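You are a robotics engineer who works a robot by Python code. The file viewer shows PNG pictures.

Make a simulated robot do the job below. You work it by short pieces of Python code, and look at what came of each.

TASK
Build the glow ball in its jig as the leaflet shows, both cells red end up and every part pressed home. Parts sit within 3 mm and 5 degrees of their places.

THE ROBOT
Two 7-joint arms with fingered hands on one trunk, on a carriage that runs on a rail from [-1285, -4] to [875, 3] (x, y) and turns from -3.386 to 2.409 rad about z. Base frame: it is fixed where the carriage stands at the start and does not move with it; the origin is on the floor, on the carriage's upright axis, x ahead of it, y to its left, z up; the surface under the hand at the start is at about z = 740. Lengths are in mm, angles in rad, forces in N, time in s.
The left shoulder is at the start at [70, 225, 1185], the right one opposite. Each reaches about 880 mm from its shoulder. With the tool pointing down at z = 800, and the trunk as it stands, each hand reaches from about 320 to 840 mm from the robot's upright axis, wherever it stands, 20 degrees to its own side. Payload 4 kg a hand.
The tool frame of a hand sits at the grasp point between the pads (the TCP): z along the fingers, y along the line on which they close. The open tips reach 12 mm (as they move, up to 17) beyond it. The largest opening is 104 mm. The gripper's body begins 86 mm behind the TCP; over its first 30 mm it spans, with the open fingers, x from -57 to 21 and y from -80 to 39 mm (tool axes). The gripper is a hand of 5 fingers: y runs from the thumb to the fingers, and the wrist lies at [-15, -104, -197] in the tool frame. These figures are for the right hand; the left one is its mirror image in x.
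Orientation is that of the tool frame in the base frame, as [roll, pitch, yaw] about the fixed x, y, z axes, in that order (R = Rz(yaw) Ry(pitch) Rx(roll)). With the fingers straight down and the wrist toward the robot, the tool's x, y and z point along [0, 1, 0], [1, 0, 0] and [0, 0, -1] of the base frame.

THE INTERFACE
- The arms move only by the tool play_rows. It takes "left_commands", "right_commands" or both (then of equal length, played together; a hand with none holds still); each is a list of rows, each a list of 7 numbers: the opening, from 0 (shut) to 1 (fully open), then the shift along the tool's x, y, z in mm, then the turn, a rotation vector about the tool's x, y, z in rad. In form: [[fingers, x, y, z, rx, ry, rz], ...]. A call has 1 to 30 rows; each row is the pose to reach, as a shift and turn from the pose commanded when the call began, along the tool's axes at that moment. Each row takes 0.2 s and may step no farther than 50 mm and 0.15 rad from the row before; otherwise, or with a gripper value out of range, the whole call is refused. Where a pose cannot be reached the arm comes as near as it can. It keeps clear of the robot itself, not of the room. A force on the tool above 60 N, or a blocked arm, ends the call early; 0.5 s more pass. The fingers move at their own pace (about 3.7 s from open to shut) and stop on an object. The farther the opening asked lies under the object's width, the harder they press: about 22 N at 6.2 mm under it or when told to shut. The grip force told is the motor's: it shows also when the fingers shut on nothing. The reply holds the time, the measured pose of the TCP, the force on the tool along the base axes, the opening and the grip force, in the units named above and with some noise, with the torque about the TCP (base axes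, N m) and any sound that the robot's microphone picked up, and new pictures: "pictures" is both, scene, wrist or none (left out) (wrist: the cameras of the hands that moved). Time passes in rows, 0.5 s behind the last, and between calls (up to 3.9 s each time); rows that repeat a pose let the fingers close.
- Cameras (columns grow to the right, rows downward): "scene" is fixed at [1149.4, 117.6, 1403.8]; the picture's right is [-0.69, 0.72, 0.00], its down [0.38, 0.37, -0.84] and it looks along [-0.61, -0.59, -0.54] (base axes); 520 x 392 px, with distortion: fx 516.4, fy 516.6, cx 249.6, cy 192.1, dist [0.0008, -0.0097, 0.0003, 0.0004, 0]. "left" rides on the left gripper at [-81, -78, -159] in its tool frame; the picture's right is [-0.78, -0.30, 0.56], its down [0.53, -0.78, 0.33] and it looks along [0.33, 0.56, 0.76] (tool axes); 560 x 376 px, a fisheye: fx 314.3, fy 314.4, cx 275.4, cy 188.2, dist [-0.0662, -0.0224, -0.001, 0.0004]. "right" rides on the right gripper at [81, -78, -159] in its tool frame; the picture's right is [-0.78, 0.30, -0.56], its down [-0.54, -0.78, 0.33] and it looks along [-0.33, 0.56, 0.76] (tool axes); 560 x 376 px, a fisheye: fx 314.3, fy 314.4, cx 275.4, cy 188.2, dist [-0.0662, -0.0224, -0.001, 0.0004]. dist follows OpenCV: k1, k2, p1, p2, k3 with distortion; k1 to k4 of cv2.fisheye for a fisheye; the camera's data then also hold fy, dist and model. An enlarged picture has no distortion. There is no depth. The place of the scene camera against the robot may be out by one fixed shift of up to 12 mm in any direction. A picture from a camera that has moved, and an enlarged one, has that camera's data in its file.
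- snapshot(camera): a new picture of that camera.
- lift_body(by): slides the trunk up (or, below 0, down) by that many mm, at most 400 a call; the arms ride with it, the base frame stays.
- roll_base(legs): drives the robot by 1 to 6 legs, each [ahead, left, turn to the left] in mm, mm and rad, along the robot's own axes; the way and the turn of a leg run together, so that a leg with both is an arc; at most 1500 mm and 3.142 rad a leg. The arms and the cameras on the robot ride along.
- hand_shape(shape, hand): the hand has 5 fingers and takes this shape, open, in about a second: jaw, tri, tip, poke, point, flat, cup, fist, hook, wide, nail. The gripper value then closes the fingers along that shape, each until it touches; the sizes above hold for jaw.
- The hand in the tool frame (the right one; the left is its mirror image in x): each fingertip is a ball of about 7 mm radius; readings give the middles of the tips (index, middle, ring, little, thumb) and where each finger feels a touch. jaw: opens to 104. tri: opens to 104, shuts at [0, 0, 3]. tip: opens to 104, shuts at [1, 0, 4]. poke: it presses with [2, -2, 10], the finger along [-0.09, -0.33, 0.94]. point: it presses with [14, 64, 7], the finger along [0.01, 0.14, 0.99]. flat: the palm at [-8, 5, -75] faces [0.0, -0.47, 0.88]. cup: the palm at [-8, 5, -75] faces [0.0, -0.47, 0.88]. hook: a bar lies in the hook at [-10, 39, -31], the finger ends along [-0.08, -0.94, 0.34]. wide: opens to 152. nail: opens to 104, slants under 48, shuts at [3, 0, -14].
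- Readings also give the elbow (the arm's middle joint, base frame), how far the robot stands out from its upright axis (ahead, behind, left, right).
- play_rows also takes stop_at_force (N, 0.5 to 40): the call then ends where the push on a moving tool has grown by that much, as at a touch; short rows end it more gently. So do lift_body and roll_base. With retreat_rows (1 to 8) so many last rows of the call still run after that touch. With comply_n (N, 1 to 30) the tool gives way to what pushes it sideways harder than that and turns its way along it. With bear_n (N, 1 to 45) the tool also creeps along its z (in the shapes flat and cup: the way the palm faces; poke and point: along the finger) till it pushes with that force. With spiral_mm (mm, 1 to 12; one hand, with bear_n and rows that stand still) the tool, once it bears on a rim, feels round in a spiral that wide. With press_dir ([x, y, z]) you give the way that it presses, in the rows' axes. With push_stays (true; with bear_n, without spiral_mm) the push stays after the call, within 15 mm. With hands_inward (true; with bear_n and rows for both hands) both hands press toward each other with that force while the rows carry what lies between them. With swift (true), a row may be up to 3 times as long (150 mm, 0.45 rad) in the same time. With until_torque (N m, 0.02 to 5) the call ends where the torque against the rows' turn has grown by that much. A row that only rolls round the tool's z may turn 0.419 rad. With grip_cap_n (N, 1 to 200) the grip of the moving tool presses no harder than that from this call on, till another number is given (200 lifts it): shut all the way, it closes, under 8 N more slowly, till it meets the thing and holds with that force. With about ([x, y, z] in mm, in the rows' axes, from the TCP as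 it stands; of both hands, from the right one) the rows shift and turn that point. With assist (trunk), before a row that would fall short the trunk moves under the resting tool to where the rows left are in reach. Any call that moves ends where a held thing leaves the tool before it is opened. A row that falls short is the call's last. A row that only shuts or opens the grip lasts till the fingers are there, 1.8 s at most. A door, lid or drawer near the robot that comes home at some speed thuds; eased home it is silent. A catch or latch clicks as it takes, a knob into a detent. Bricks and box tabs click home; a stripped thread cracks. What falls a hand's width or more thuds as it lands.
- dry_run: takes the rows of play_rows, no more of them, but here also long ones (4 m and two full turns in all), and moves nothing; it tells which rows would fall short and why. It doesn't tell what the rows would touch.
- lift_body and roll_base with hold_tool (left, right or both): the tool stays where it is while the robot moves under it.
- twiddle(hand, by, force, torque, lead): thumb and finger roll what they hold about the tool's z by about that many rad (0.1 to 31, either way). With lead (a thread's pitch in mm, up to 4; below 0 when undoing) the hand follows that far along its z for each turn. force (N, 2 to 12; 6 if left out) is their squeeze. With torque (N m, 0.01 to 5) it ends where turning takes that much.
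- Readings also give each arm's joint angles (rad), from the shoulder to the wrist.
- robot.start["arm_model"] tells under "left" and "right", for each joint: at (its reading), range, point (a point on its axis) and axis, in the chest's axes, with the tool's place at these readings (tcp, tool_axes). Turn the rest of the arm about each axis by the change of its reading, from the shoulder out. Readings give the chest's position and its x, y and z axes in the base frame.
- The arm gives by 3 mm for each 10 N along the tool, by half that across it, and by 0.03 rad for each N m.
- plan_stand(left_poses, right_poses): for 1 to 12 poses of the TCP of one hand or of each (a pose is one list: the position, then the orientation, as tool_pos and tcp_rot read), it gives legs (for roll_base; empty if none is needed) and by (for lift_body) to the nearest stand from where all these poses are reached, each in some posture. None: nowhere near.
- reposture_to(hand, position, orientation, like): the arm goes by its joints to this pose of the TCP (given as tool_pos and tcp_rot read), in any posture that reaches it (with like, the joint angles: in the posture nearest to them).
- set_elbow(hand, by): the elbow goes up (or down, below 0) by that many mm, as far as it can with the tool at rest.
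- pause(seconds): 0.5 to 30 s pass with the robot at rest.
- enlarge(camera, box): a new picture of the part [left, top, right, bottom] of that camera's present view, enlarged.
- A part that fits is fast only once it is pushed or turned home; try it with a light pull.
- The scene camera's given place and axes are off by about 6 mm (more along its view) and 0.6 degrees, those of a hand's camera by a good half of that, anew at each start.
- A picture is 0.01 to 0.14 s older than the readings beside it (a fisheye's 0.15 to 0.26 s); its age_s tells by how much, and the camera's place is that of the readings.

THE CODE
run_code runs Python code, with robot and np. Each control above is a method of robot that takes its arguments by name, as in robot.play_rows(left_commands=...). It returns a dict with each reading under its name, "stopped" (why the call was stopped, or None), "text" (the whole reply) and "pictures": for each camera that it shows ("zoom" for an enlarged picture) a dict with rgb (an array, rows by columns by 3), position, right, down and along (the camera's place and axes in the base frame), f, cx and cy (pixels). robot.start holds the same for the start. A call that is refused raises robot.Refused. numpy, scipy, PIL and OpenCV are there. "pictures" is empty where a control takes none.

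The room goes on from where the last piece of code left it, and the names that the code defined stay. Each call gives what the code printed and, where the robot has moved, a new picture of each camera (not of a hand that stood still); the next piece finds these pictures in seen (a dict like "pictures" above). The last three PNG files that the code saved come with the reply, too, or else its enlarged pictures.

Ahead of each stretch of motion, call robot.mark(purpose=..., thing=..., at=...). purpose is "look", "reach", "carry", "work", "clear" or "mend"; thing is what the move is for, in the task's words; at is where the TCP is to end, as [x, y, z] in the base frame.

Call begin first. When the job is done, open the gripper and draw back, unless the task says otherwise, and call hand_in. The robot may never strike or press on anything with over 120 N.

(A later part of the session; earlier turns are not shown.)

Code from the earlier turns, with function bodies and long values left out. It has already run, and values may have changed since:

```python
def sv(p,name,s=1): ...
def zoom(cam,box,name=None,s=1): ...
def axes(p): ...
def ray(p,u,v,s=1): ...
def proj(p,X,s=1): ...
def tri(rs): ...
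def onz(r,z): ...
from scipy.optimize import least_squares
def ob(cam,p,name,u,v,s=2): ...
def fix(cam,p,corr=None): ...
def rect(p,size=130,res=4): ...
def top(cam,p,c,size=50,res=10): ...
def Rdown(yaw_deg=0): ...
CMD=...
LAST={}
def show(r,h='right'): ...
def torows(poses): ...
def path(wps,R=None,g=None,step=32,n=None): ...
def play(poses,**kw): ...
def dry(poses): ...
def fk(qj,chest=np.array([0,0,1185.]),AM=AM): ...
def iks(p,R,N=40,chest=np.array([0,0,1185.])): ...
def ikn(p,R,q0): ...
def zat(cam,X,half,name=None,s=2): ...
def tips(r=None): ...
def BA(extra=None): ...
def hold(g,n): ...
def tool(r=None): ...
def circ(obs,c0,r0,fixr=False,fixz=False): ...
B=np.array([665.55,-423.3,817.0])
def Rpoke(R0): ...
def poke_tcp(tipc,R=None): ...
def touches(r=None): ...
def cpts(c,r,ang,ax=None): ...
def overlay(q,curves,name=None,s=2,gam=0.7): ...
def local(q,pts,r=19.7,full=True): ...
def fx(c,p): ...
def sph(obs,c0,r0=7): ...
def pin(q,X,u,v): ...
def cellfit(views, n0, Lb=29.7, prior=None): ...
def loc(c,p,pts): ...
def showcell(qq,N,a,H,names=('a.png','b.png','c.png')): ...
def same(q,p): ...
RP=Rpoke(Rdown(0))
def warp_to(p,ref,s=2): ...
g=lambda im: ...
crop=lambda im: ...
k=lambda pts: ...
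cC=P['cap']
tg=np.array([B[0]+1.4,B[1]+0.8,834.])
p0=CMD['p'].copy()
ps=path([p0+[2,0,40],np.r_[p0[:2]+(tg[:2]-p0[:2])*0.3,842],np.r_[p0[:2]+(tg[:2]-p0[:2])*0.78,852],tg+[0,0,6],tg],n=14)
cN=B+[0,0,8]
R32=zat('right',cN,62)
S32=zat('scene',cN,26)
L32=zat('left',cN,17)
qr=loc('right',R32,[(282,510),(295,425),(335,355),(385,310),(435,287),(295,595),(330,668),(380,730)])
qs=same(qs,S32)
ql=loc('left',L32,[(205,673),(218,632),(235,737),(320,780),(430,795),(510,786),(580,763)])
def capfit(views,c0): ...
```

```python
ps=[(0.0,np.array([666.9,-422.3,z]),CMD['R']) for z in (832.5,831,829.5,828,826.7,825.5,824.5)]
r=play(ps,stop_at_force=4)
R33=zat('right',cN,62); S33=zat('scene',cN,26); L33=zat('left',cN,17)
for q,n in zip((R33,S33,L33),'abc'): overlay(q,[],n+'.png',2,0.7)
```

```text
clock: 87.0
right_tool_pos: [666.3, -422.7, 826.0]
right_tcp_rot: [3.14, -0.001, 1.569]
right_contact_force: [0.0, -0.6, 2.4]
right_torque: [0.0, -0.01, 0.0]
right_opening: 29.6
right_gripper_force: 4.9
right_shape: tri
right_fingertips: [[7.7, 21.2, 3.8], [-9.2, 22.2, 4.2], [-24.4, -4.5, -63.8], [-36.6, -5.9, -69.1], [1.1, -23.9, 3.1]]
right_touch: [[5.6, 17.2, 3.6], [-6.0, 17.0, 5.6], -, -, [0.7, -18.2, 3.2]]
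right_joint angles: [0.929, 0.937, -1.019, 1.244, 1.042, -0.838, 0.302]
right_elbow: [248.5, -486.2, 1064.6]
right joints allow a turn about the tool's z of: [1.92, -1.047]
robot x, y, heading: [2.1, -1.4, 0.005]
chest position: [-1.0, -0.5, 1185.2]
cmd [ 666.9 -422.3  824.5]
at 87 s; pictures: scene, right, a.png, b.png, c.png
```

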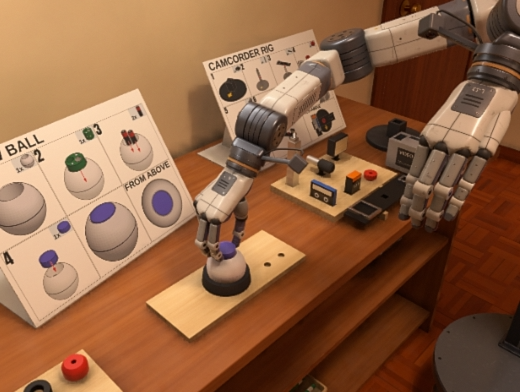

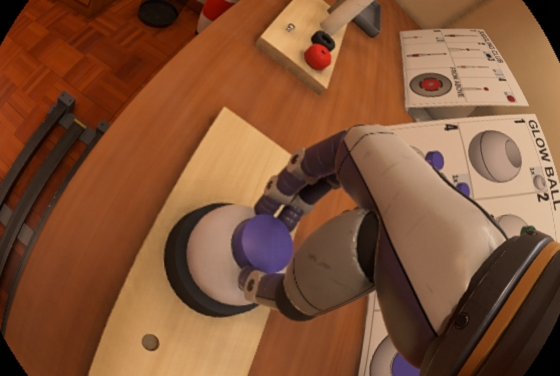

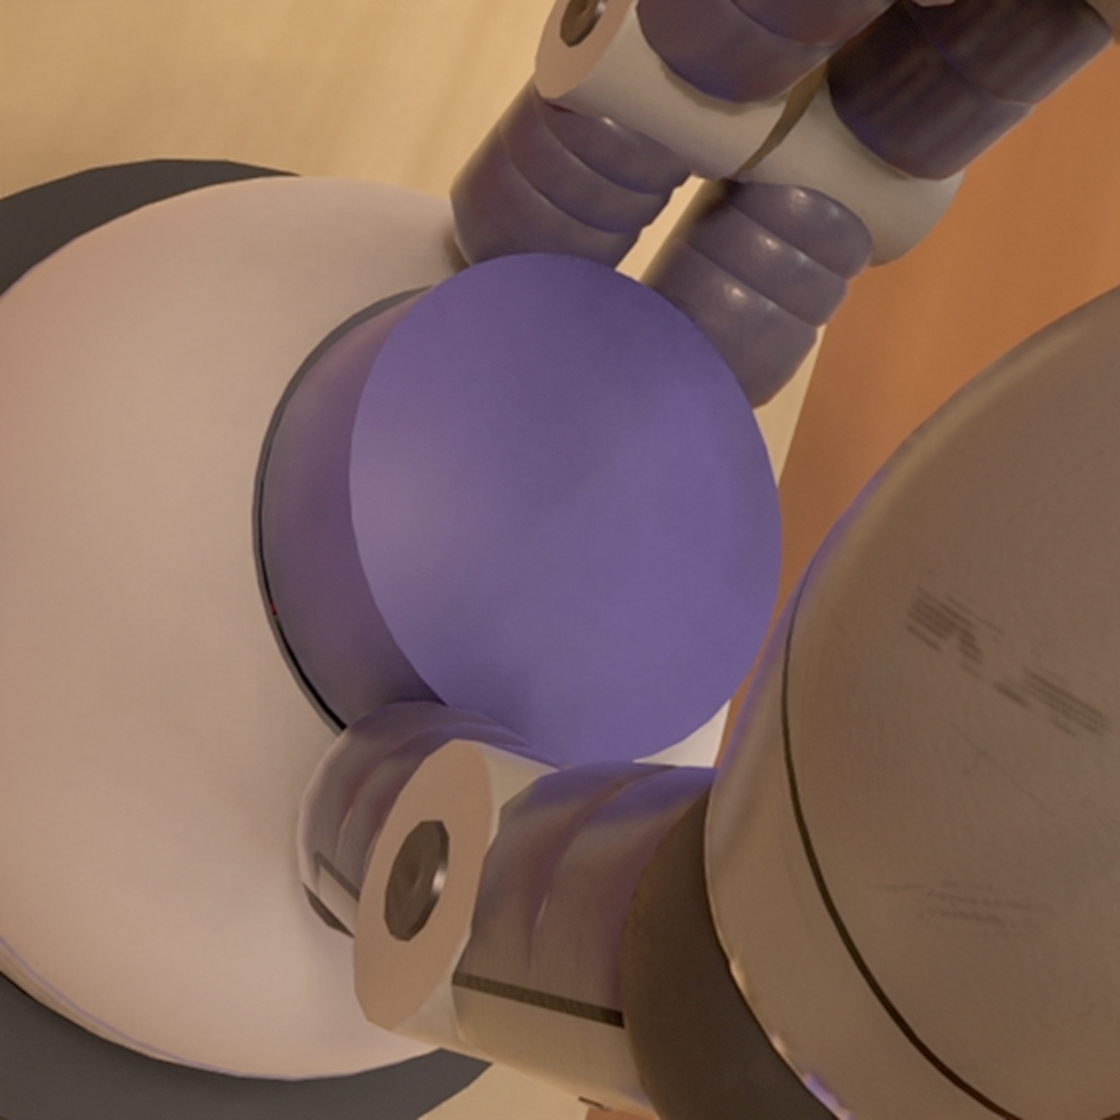

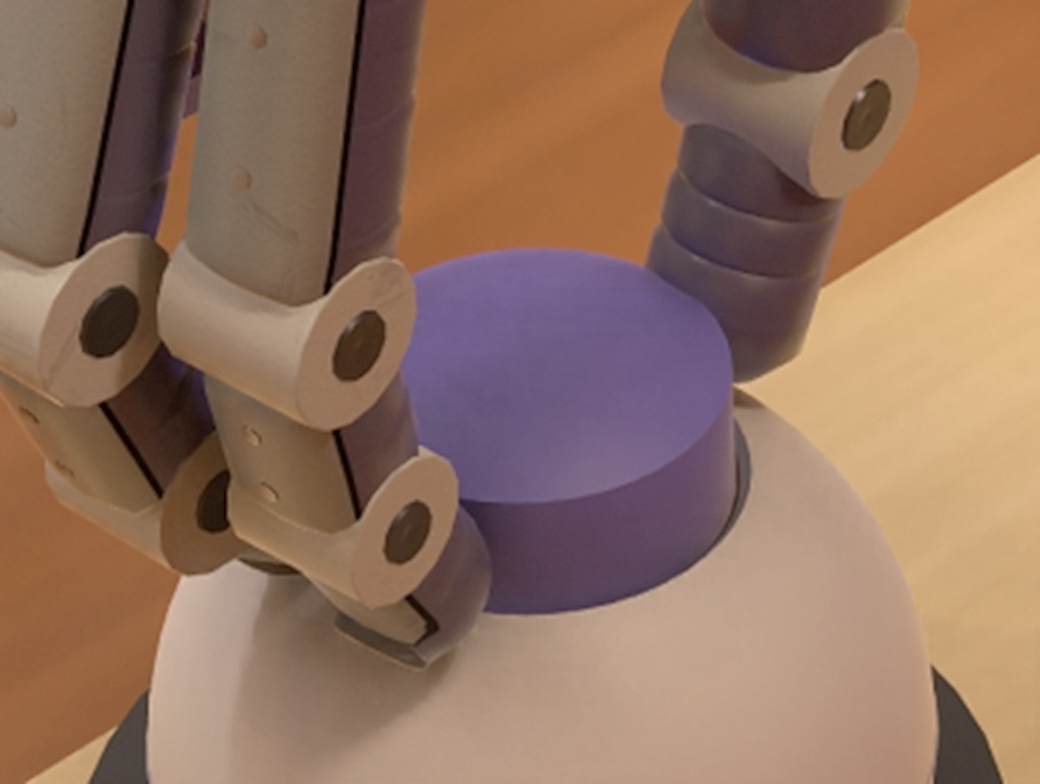

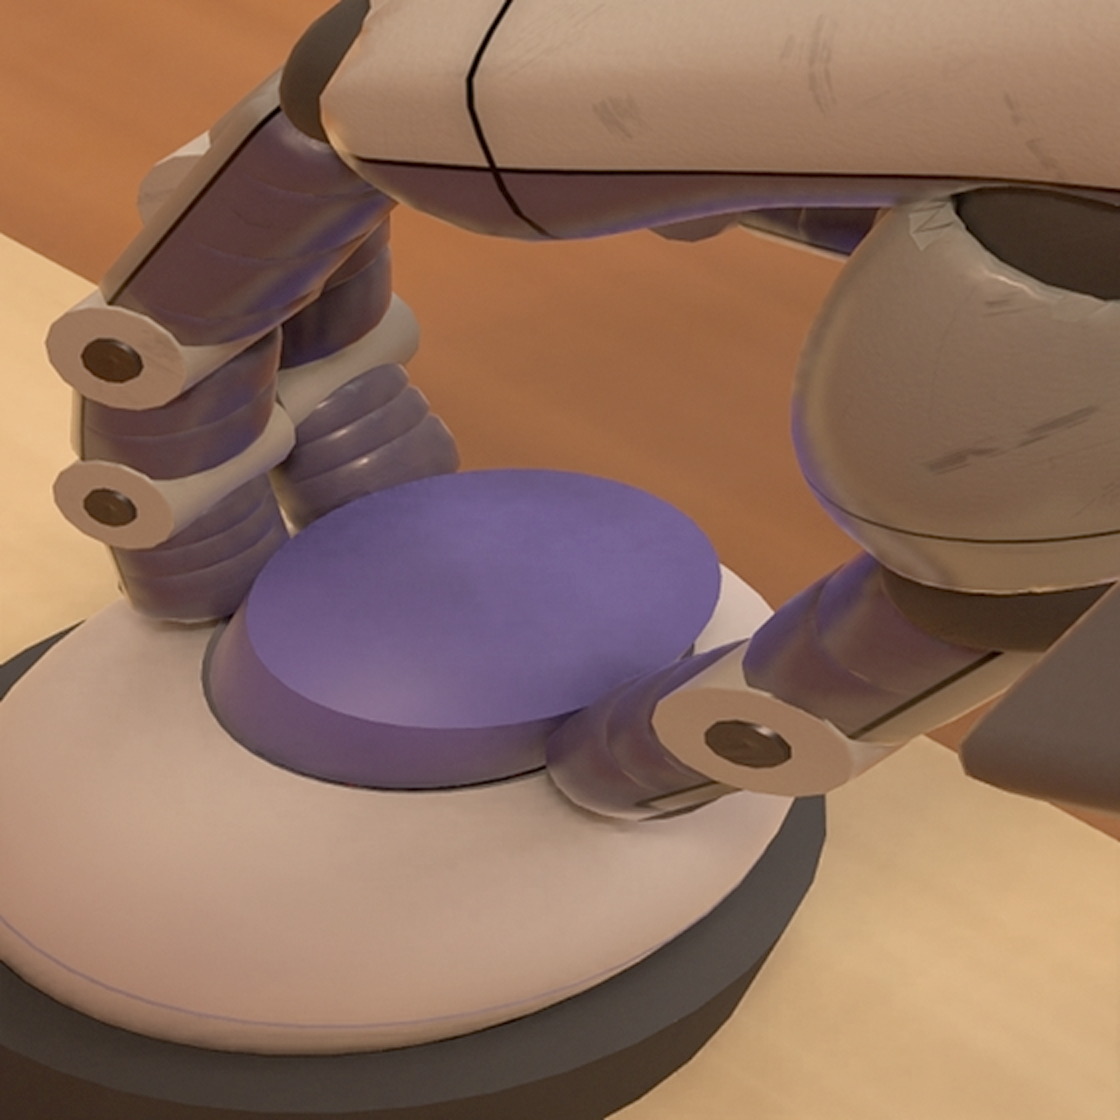

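```python
robot.mark(purpose='clear',thing='purple cap',at=poke_tcp([B[0],B[1],856]).tolist())
r=play(hold(0.47,1))
S34=zat('scene',cN,26); overlay(S34,[],'a.png',1.5,0.7)
r=play(path([CMD['p']+[0,0,18],poke_tcp([B[0],B[1],856])],R=RP,n=6))
robot.mark(purpose='work',thing='purple cap (press home)',at=poke_tcp([B[0],B[1],822]).tolist())
r=robot.hand_shape(shape='poke',hand='right'); CMD['g']=0.0; LAST.update(r)
R35=zat('right',cN,50); S35=zat('scene',cN,26); L35=zat('left',cN,17)
for q,n in zip((R35,S35,L35),'abc'): overlay(q,[],n+'.png',2,0.7)
```

```text
clock: 88.1
right_tool_pos: [666.2, -423.0, 825.0]
right_tcp_rot: [3.142, -0.001, 1.569]
right_contact_force: [0.7, -0.1, -0.4]
right_mean force: [-0.11, 0.09, 0.56]
right_torque: [0.0, 0.02, 0.0]
right_opening: 48.0
right_gripper_force: 0.0
right_shape: tri
right_fingertips: [[9.7, 32.0, 3.1], [-8.0, 32.4, 3.3], [-24.2, -7.2, -56.5], [-37.1, -7.8, -64.3], [-0.2, -33.3, 3.0]]
right_joint angles: [0.927, 0.937, -1.019, 1.244, 1.042, -0.836, 0.302]
right_elbow: [248.5, -486.2, 1064.6]
right joints allow a turn about the tool's z of: [1.92, -1.047]
robot x, y, heading: [2.1, -1.4, 0.005]
chest position: [-0.8, -0.6, 1185.2]
cmd [ 666.9 -422.3  824.5]
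clock: 89.8
right_tool_pos: [663.9, -425.7, 859.3]
right_tcp_rot: [2.807, -0.092, 1.584]
right_contact_force: [-0.1, 0.1, -0.5]
right_torque: [0.0, -0.02, -0.02]
right_opening: 48.9
right_gripper_force: 0.2
right_shape: tri
right_fingertips: [[9.7, 32.0, 3.1], [-8.0, 32.4, 3.3], [-24.1, -6.8, -55.9], [-37.2, -7.8, -62.6], [-0.2, -33.3, 3.0]]
right_joint angles: [0.719, 1.094, -0.904, 1.454, 0.88, -0.461, 0.532]
right_elbow: [192.0, -522.2, 1065.3]
right joints allow a turn about the tool's z of: [2.967, 0.0]
robot x, y, heading: [2.1, -1.4, 0.005]
chest position: [-0.8, -0.6, 1185.2]
cmd [ 664.12 -425.55  858.47]
at 91 s; pictures: scene, right, a.png, b.png, c.png
```

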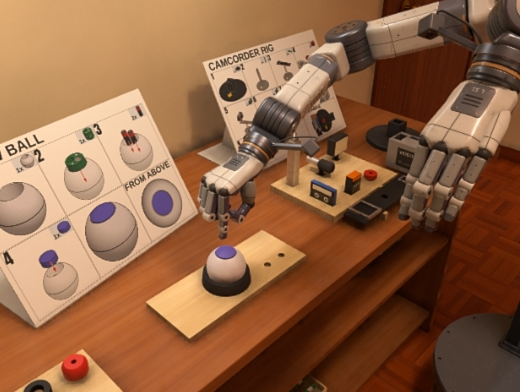

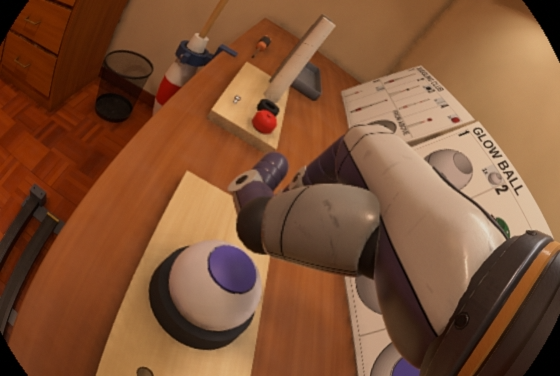

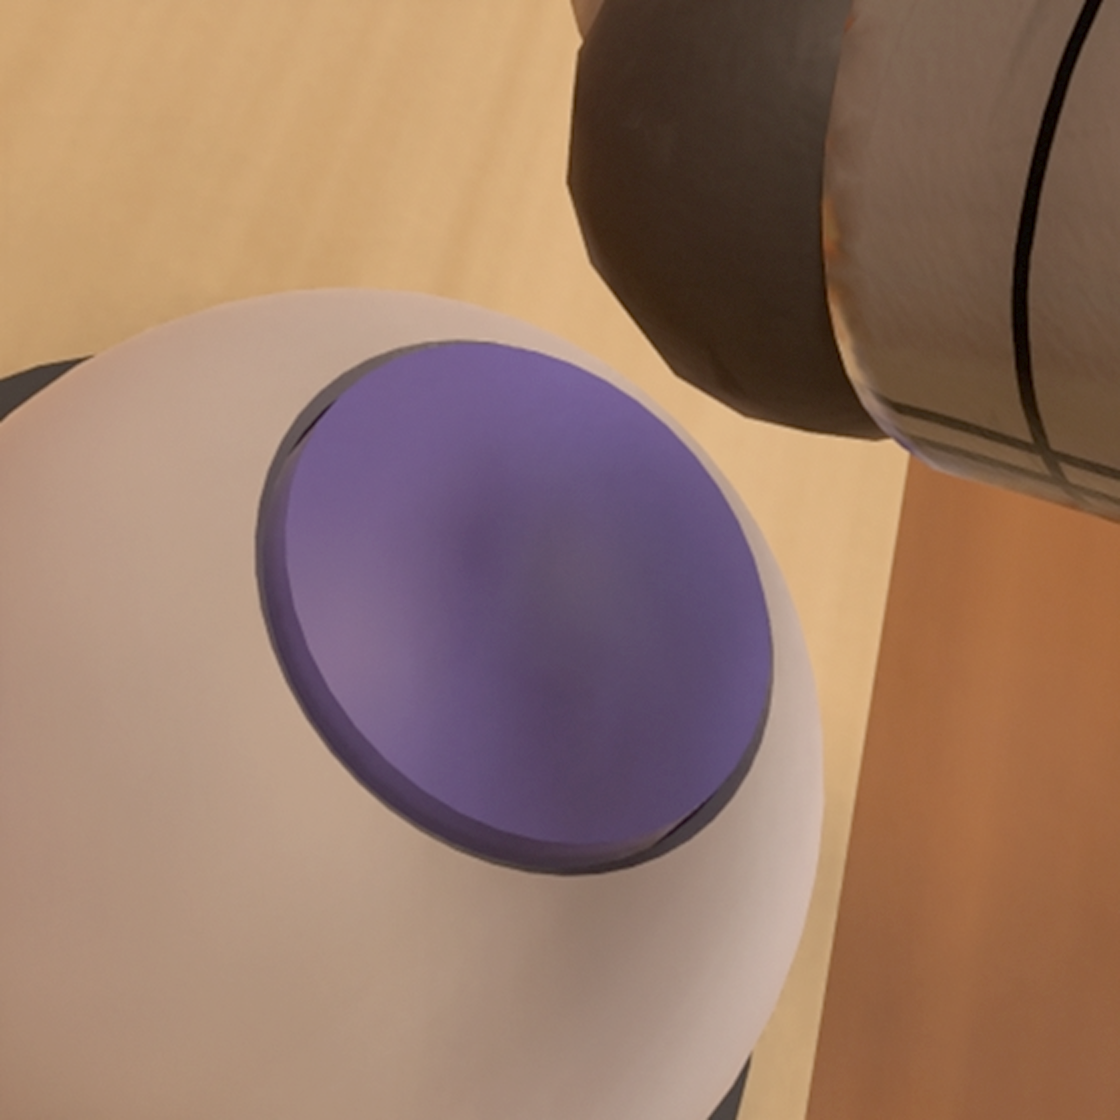

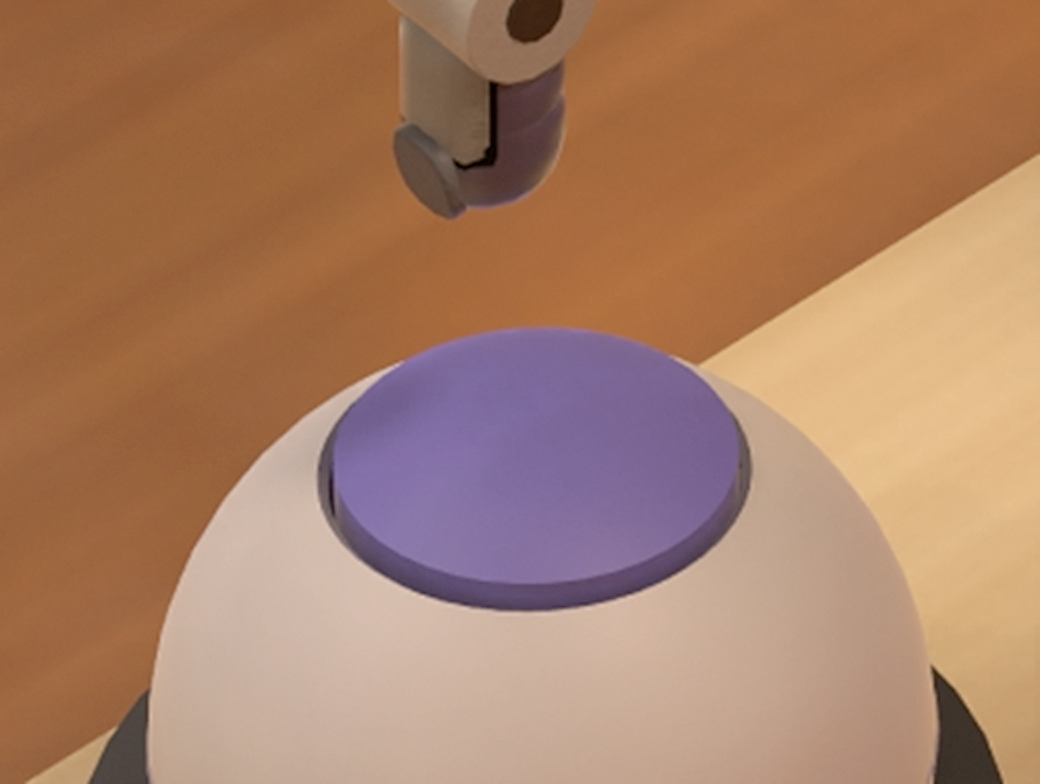

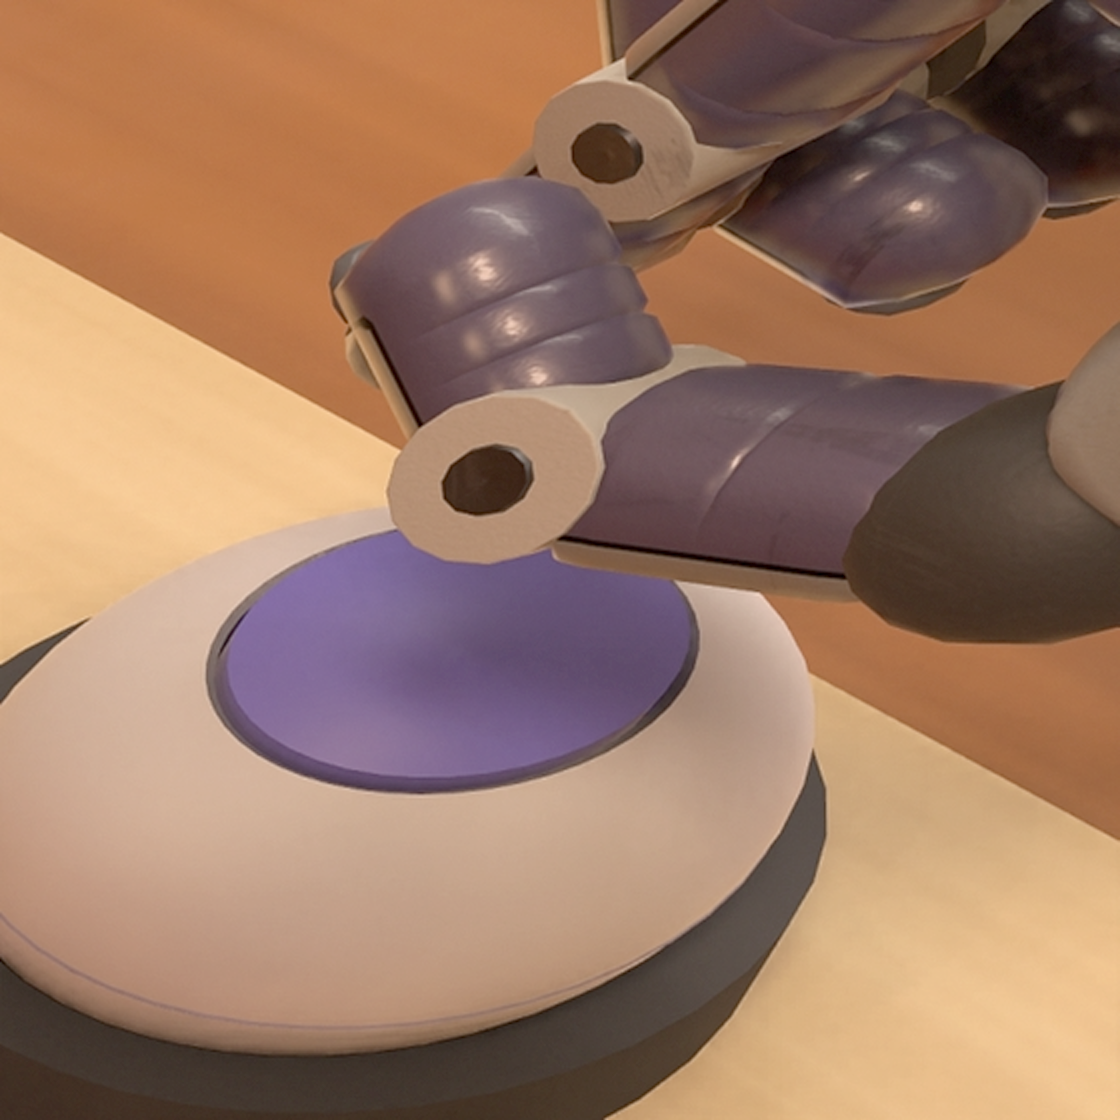

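```python
px,py=B[0]-1,B[1]+0.3
r=play(path([poke_tcp([px,py,830])],n=4))
r=play([(0,poke_tcp([px,py,z]),RP) for z in (827.5,825.5,824,822.5,821,819.5,818,816.5,815)],stop_at_force=14)
print(tips()[0],touches())
S36=zat('scene',cN,26); overlay(S36,[],'b.png',2,0.7);
```

```text
clock: 92.7
right_tool_pos: [662.4, -424.9, 832.5]
right_tcp_rot: [2.807, -0.092, 1.584]
right_contact_force: [-0.6, -0.3, 1.0]
right_torque: [0.0, 0.0, 0.0]
right_opening: 0.1
right_gripper_force: 0.0
right_shape: poke
right_fingertips: [[2.8, 0.8, 3.0], [-9.6, -3.9, -46.2], [-25.7, -7.5, -54.9], [-36.7, -7.8, -62.6], [5.5, -3.6, -41.5]]
right_joint angles: [0.681, 1.065, -0.902, 1.417, 0.841, -0.419, 0.543]
right_elbow: [193.2, -518.6, 1054.0]
right joints allow a turn about the tool's z of: [2.967, 0.0]
robot x, y, heading: [2.1, -1.4, 0.005]
chest position: [-0.9, -0.6, 1185.2]
cmd [ 663.12 -425.25  832.47]
** resync stopped in row 9 (right hand): the force on the tool changed by as much as was asked; the commanded pose now lies on the row's line, as far along as the tool got
clock: 95.4
right_tool_pos: [665.0, -423.8, 830.3]
right_tcp_rot: [2.783, -0.091, 1.59]
right_contact_force: [-0.6, -0.7, 2.6]
right_torque: [0.0, -0.01, 0.04]
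right_opening: 0.1
right_gripper_force: 0.1
right_shape: poke
right_fingertips: [[2.0, -0.2, 3.5], [-9.6, -3.9, -46.2], [-25.7, -7.5, -54.9], [-36.7, -7.8, -62.6], [5.5, -3.6, -41.5]]
right_touch: [[1.3, -0.8, 8.5], -, -, -, -]
right_joint angles: [0.665, 1.052, -0.89, 1.401, 0.815, -0.389, 0.548]
right_elbow: [192.0, -515.1, 1047.7]
right joints allow a turn about the tool's z of: [2.967, 0.0]
robot x, y, heading: [2.1, -1.4, 0.005]
chest position: [-0.8, 0.9, 1184.2]
heard: snap
stopped in row 9 (right hand): the force on the tool changed by as much as was asked; the commanded pose now lies on the row's line, as far along as the tool got
cmd [ 665.  -423.8  830.3]
[ 666.   -421.48  827.15] [array([ 667.19, -421.71,  822.21])]
at 95 s; pictures: scene, right, b.png
```

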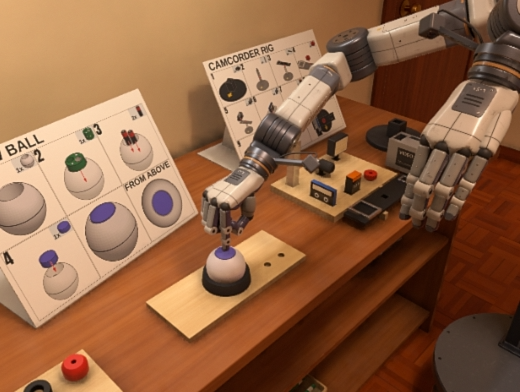

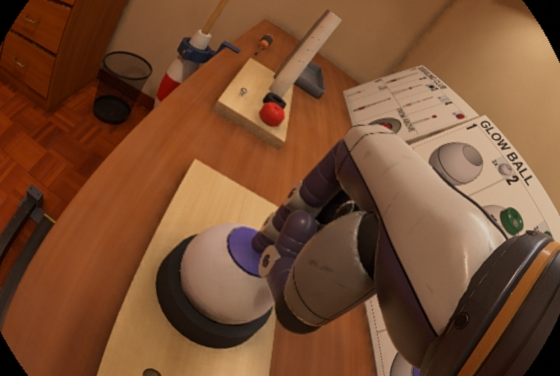

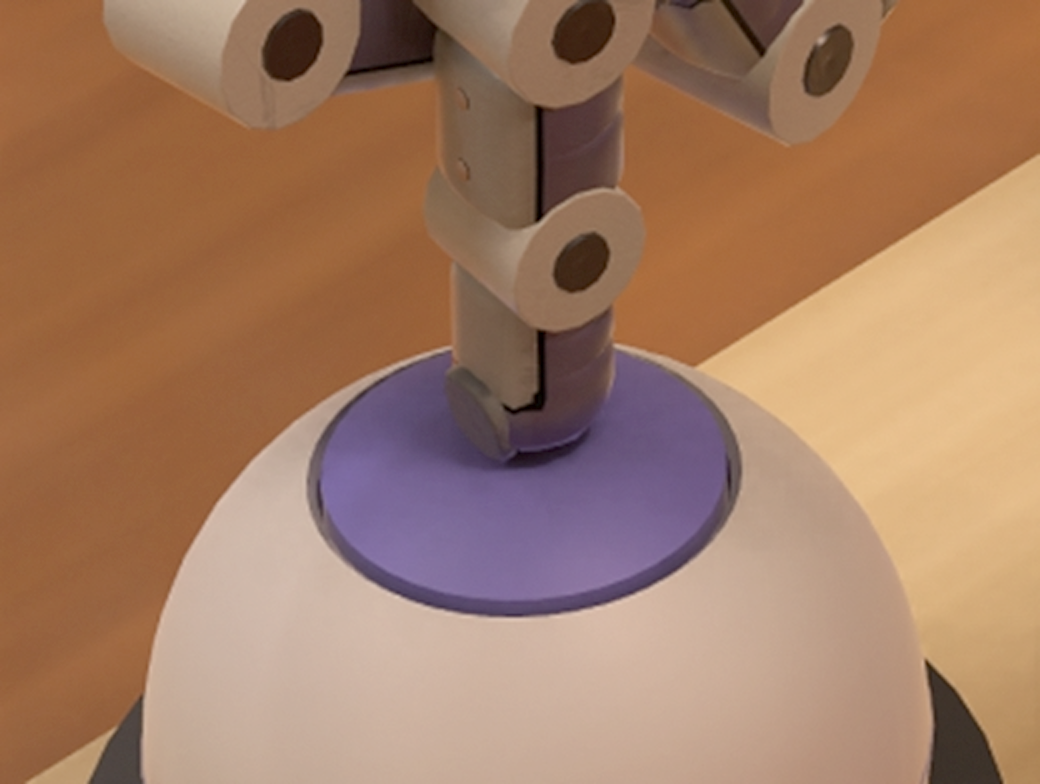

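```python
robot.mark(purpose='clear',thing='glow ball',at=[570,-425,950])
r=play(path([CMD['p']+[0,0,40],[570,-425,950]],R=Rdown(0),n=9))
r=robot.hand_shape(shape='jaw',hand='right'); show(r)
S37=zat('scene',cN,26); L37=zat('left',cN,17); S38=zoom('scene',[130,190,340,350])
for q,n in zip((S37,L37,S38),'abc'): overlay(q,[],n+'.png',2,0.8)
```

```text
clock: 97.8
right_tool_pos: [567.4, -427.6, 945.9]
right_tcp_rot: [3.125, -0.001, 1.564]
right_contact_force: [-0.5, 0.1, -0.5]
right_torque: [0.01, 0.04, 0.0]
right_opening: 0.1
right_gripper_force: 0.0
right_shape: poke
right_fingertips: [[3.3, -0.2, 3.0], [-9.6, -3.9, -46.2], [-25.7, -7.5, -54.9], [-36.7, -7.8, -62.6], [5.5, -3.6, -41.5]]
right_joint angles: [0.883, 1.309, -0.885, 1.777, 1.119, -1.018, 0.487]
right_elbow: [157.1, -548.1, 1130.7]
right joints allow a turn about the tool's z of: [2.793, -2.967]
robot x, y, heading: [2.1, -1.4, 0.005]
chest position: [-0.2, -0.3, 1184.1]
cmd [ 570. -425.  950.]
clock: 98.7
right_tool_pos: [567.8, -427.6, 945.6]
right_tcp_rot: [3.127, -0.001, 1.564]
right_contact_force: [-0.2, -0.4, 0.3]
right_torque: [-0.02, 0.01, 0.04]
right_opening: 94.2
right_gripper_force: 0.1
right_shape: jaw
right_fingertips: [[5.8, 55.1, 3.3], [-10.6, 53.7, 3.7], [-27.1, 51.9, 1.7], [-45.5, 48.4, -13.3], [0.9, -55.2, 2.9]]
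right_joint angles: [0.883, 1.307, -0.885, 1.775, 1.121, -1.018, 0.485]
right_elbow: [160.0, -546.4, 1129.3]
robot x, y, heading: [2.1, -1.4, 0.005]
chest position: [-0.2, -0.3, 1184.1]
at 99 s; pictures: scene, right, a.png, b.png, c.png
```

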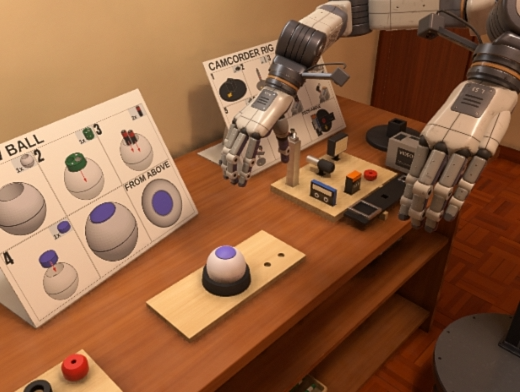

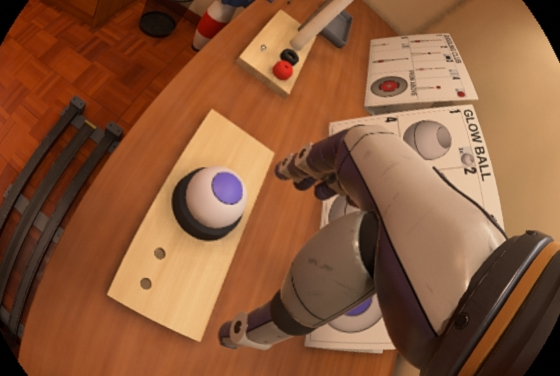

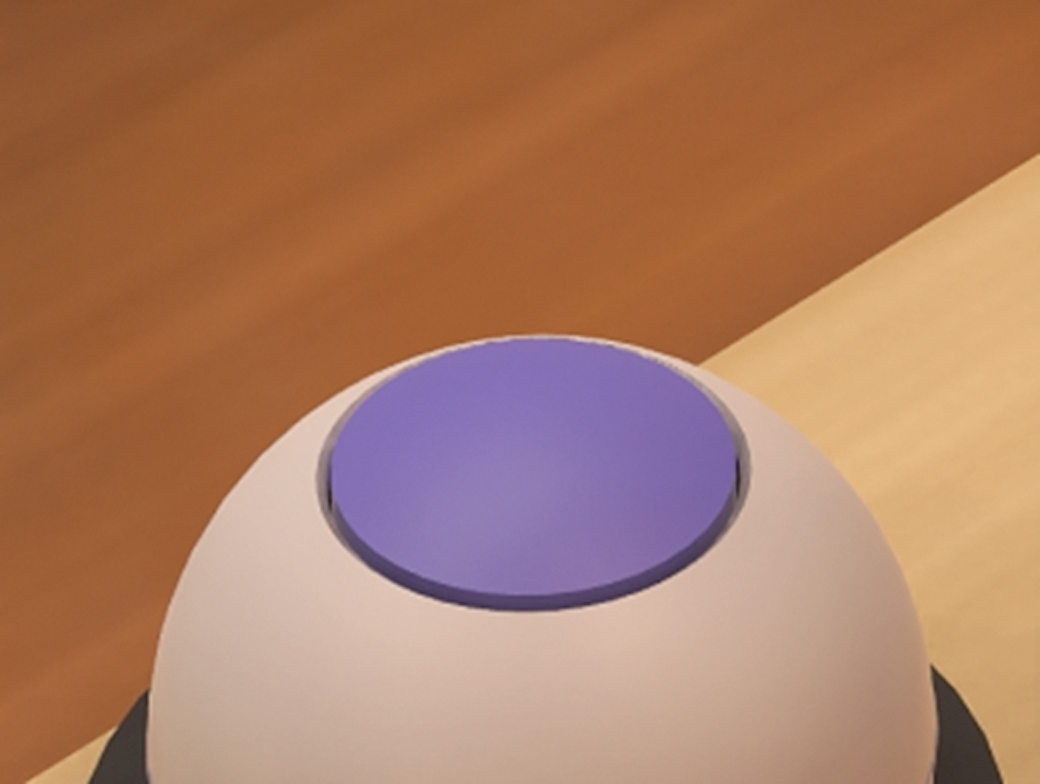

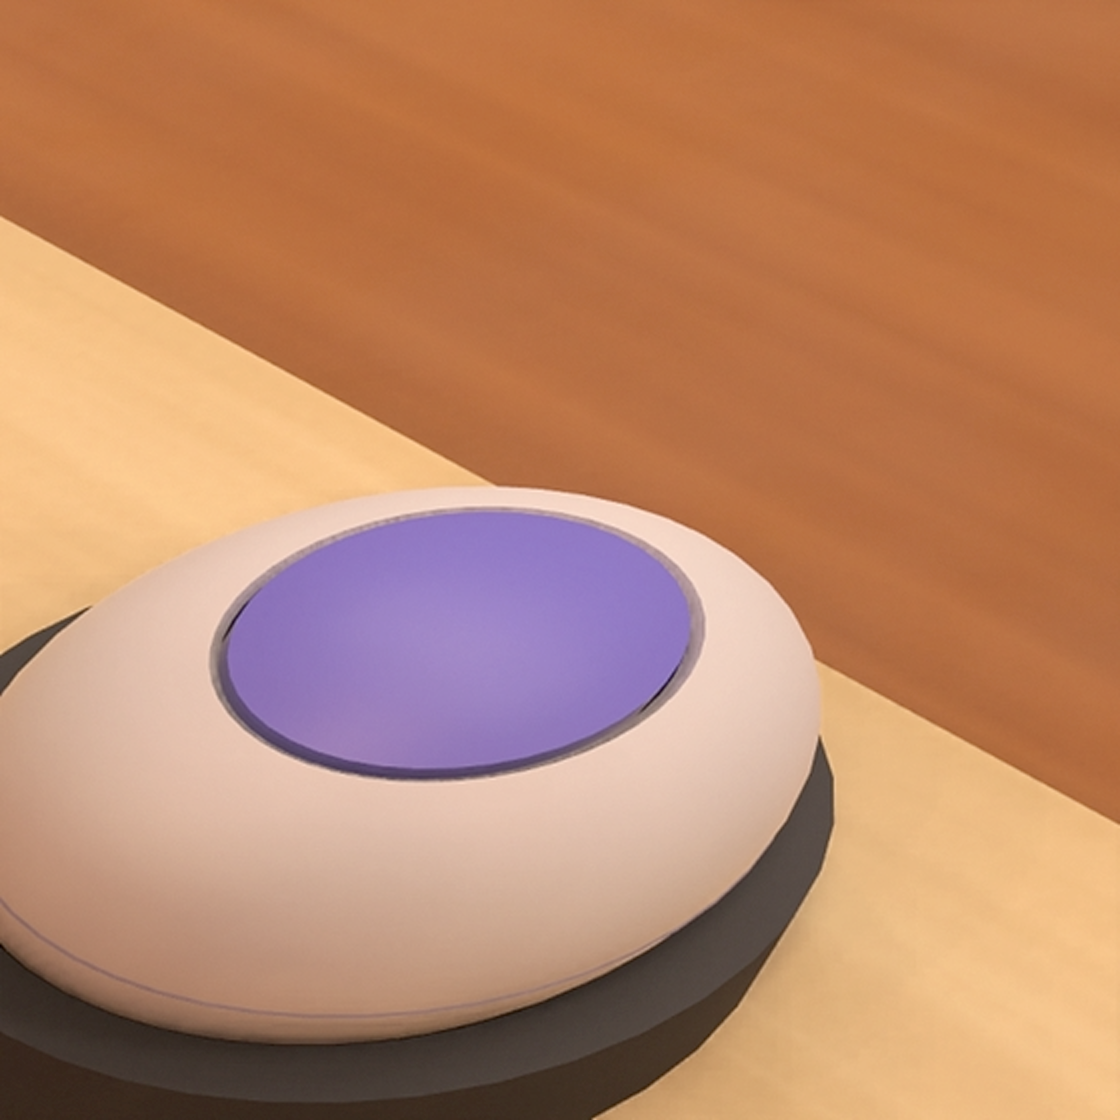

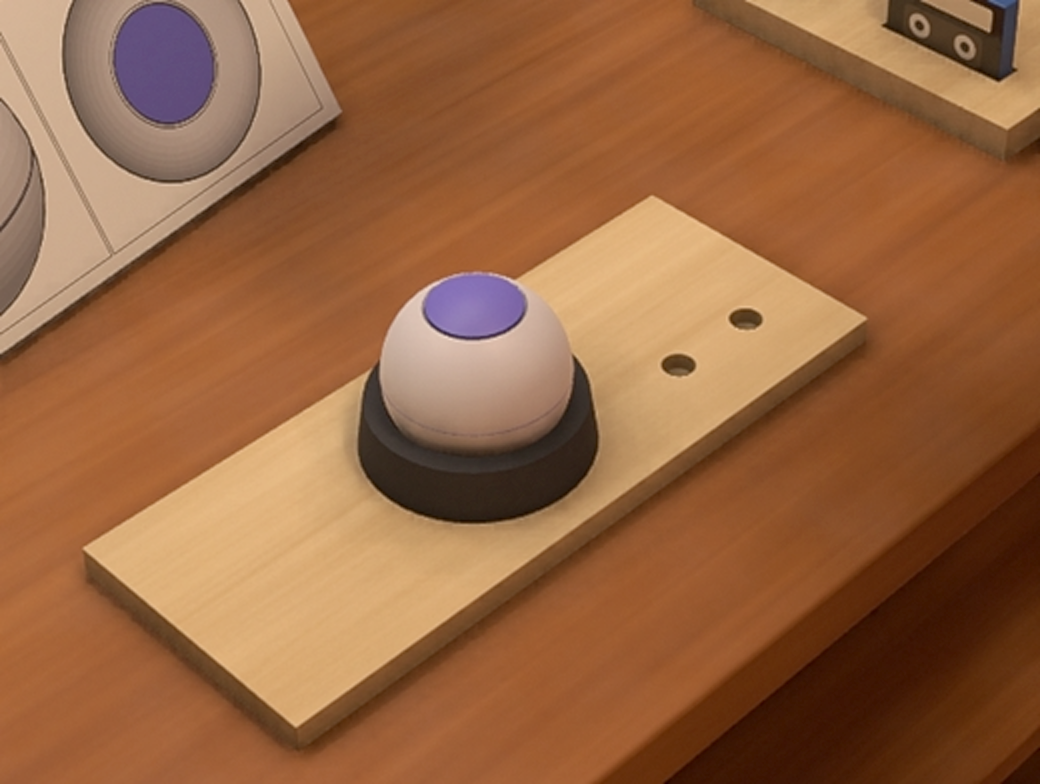

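Request:
hand_in()

```text
Handed in.
```

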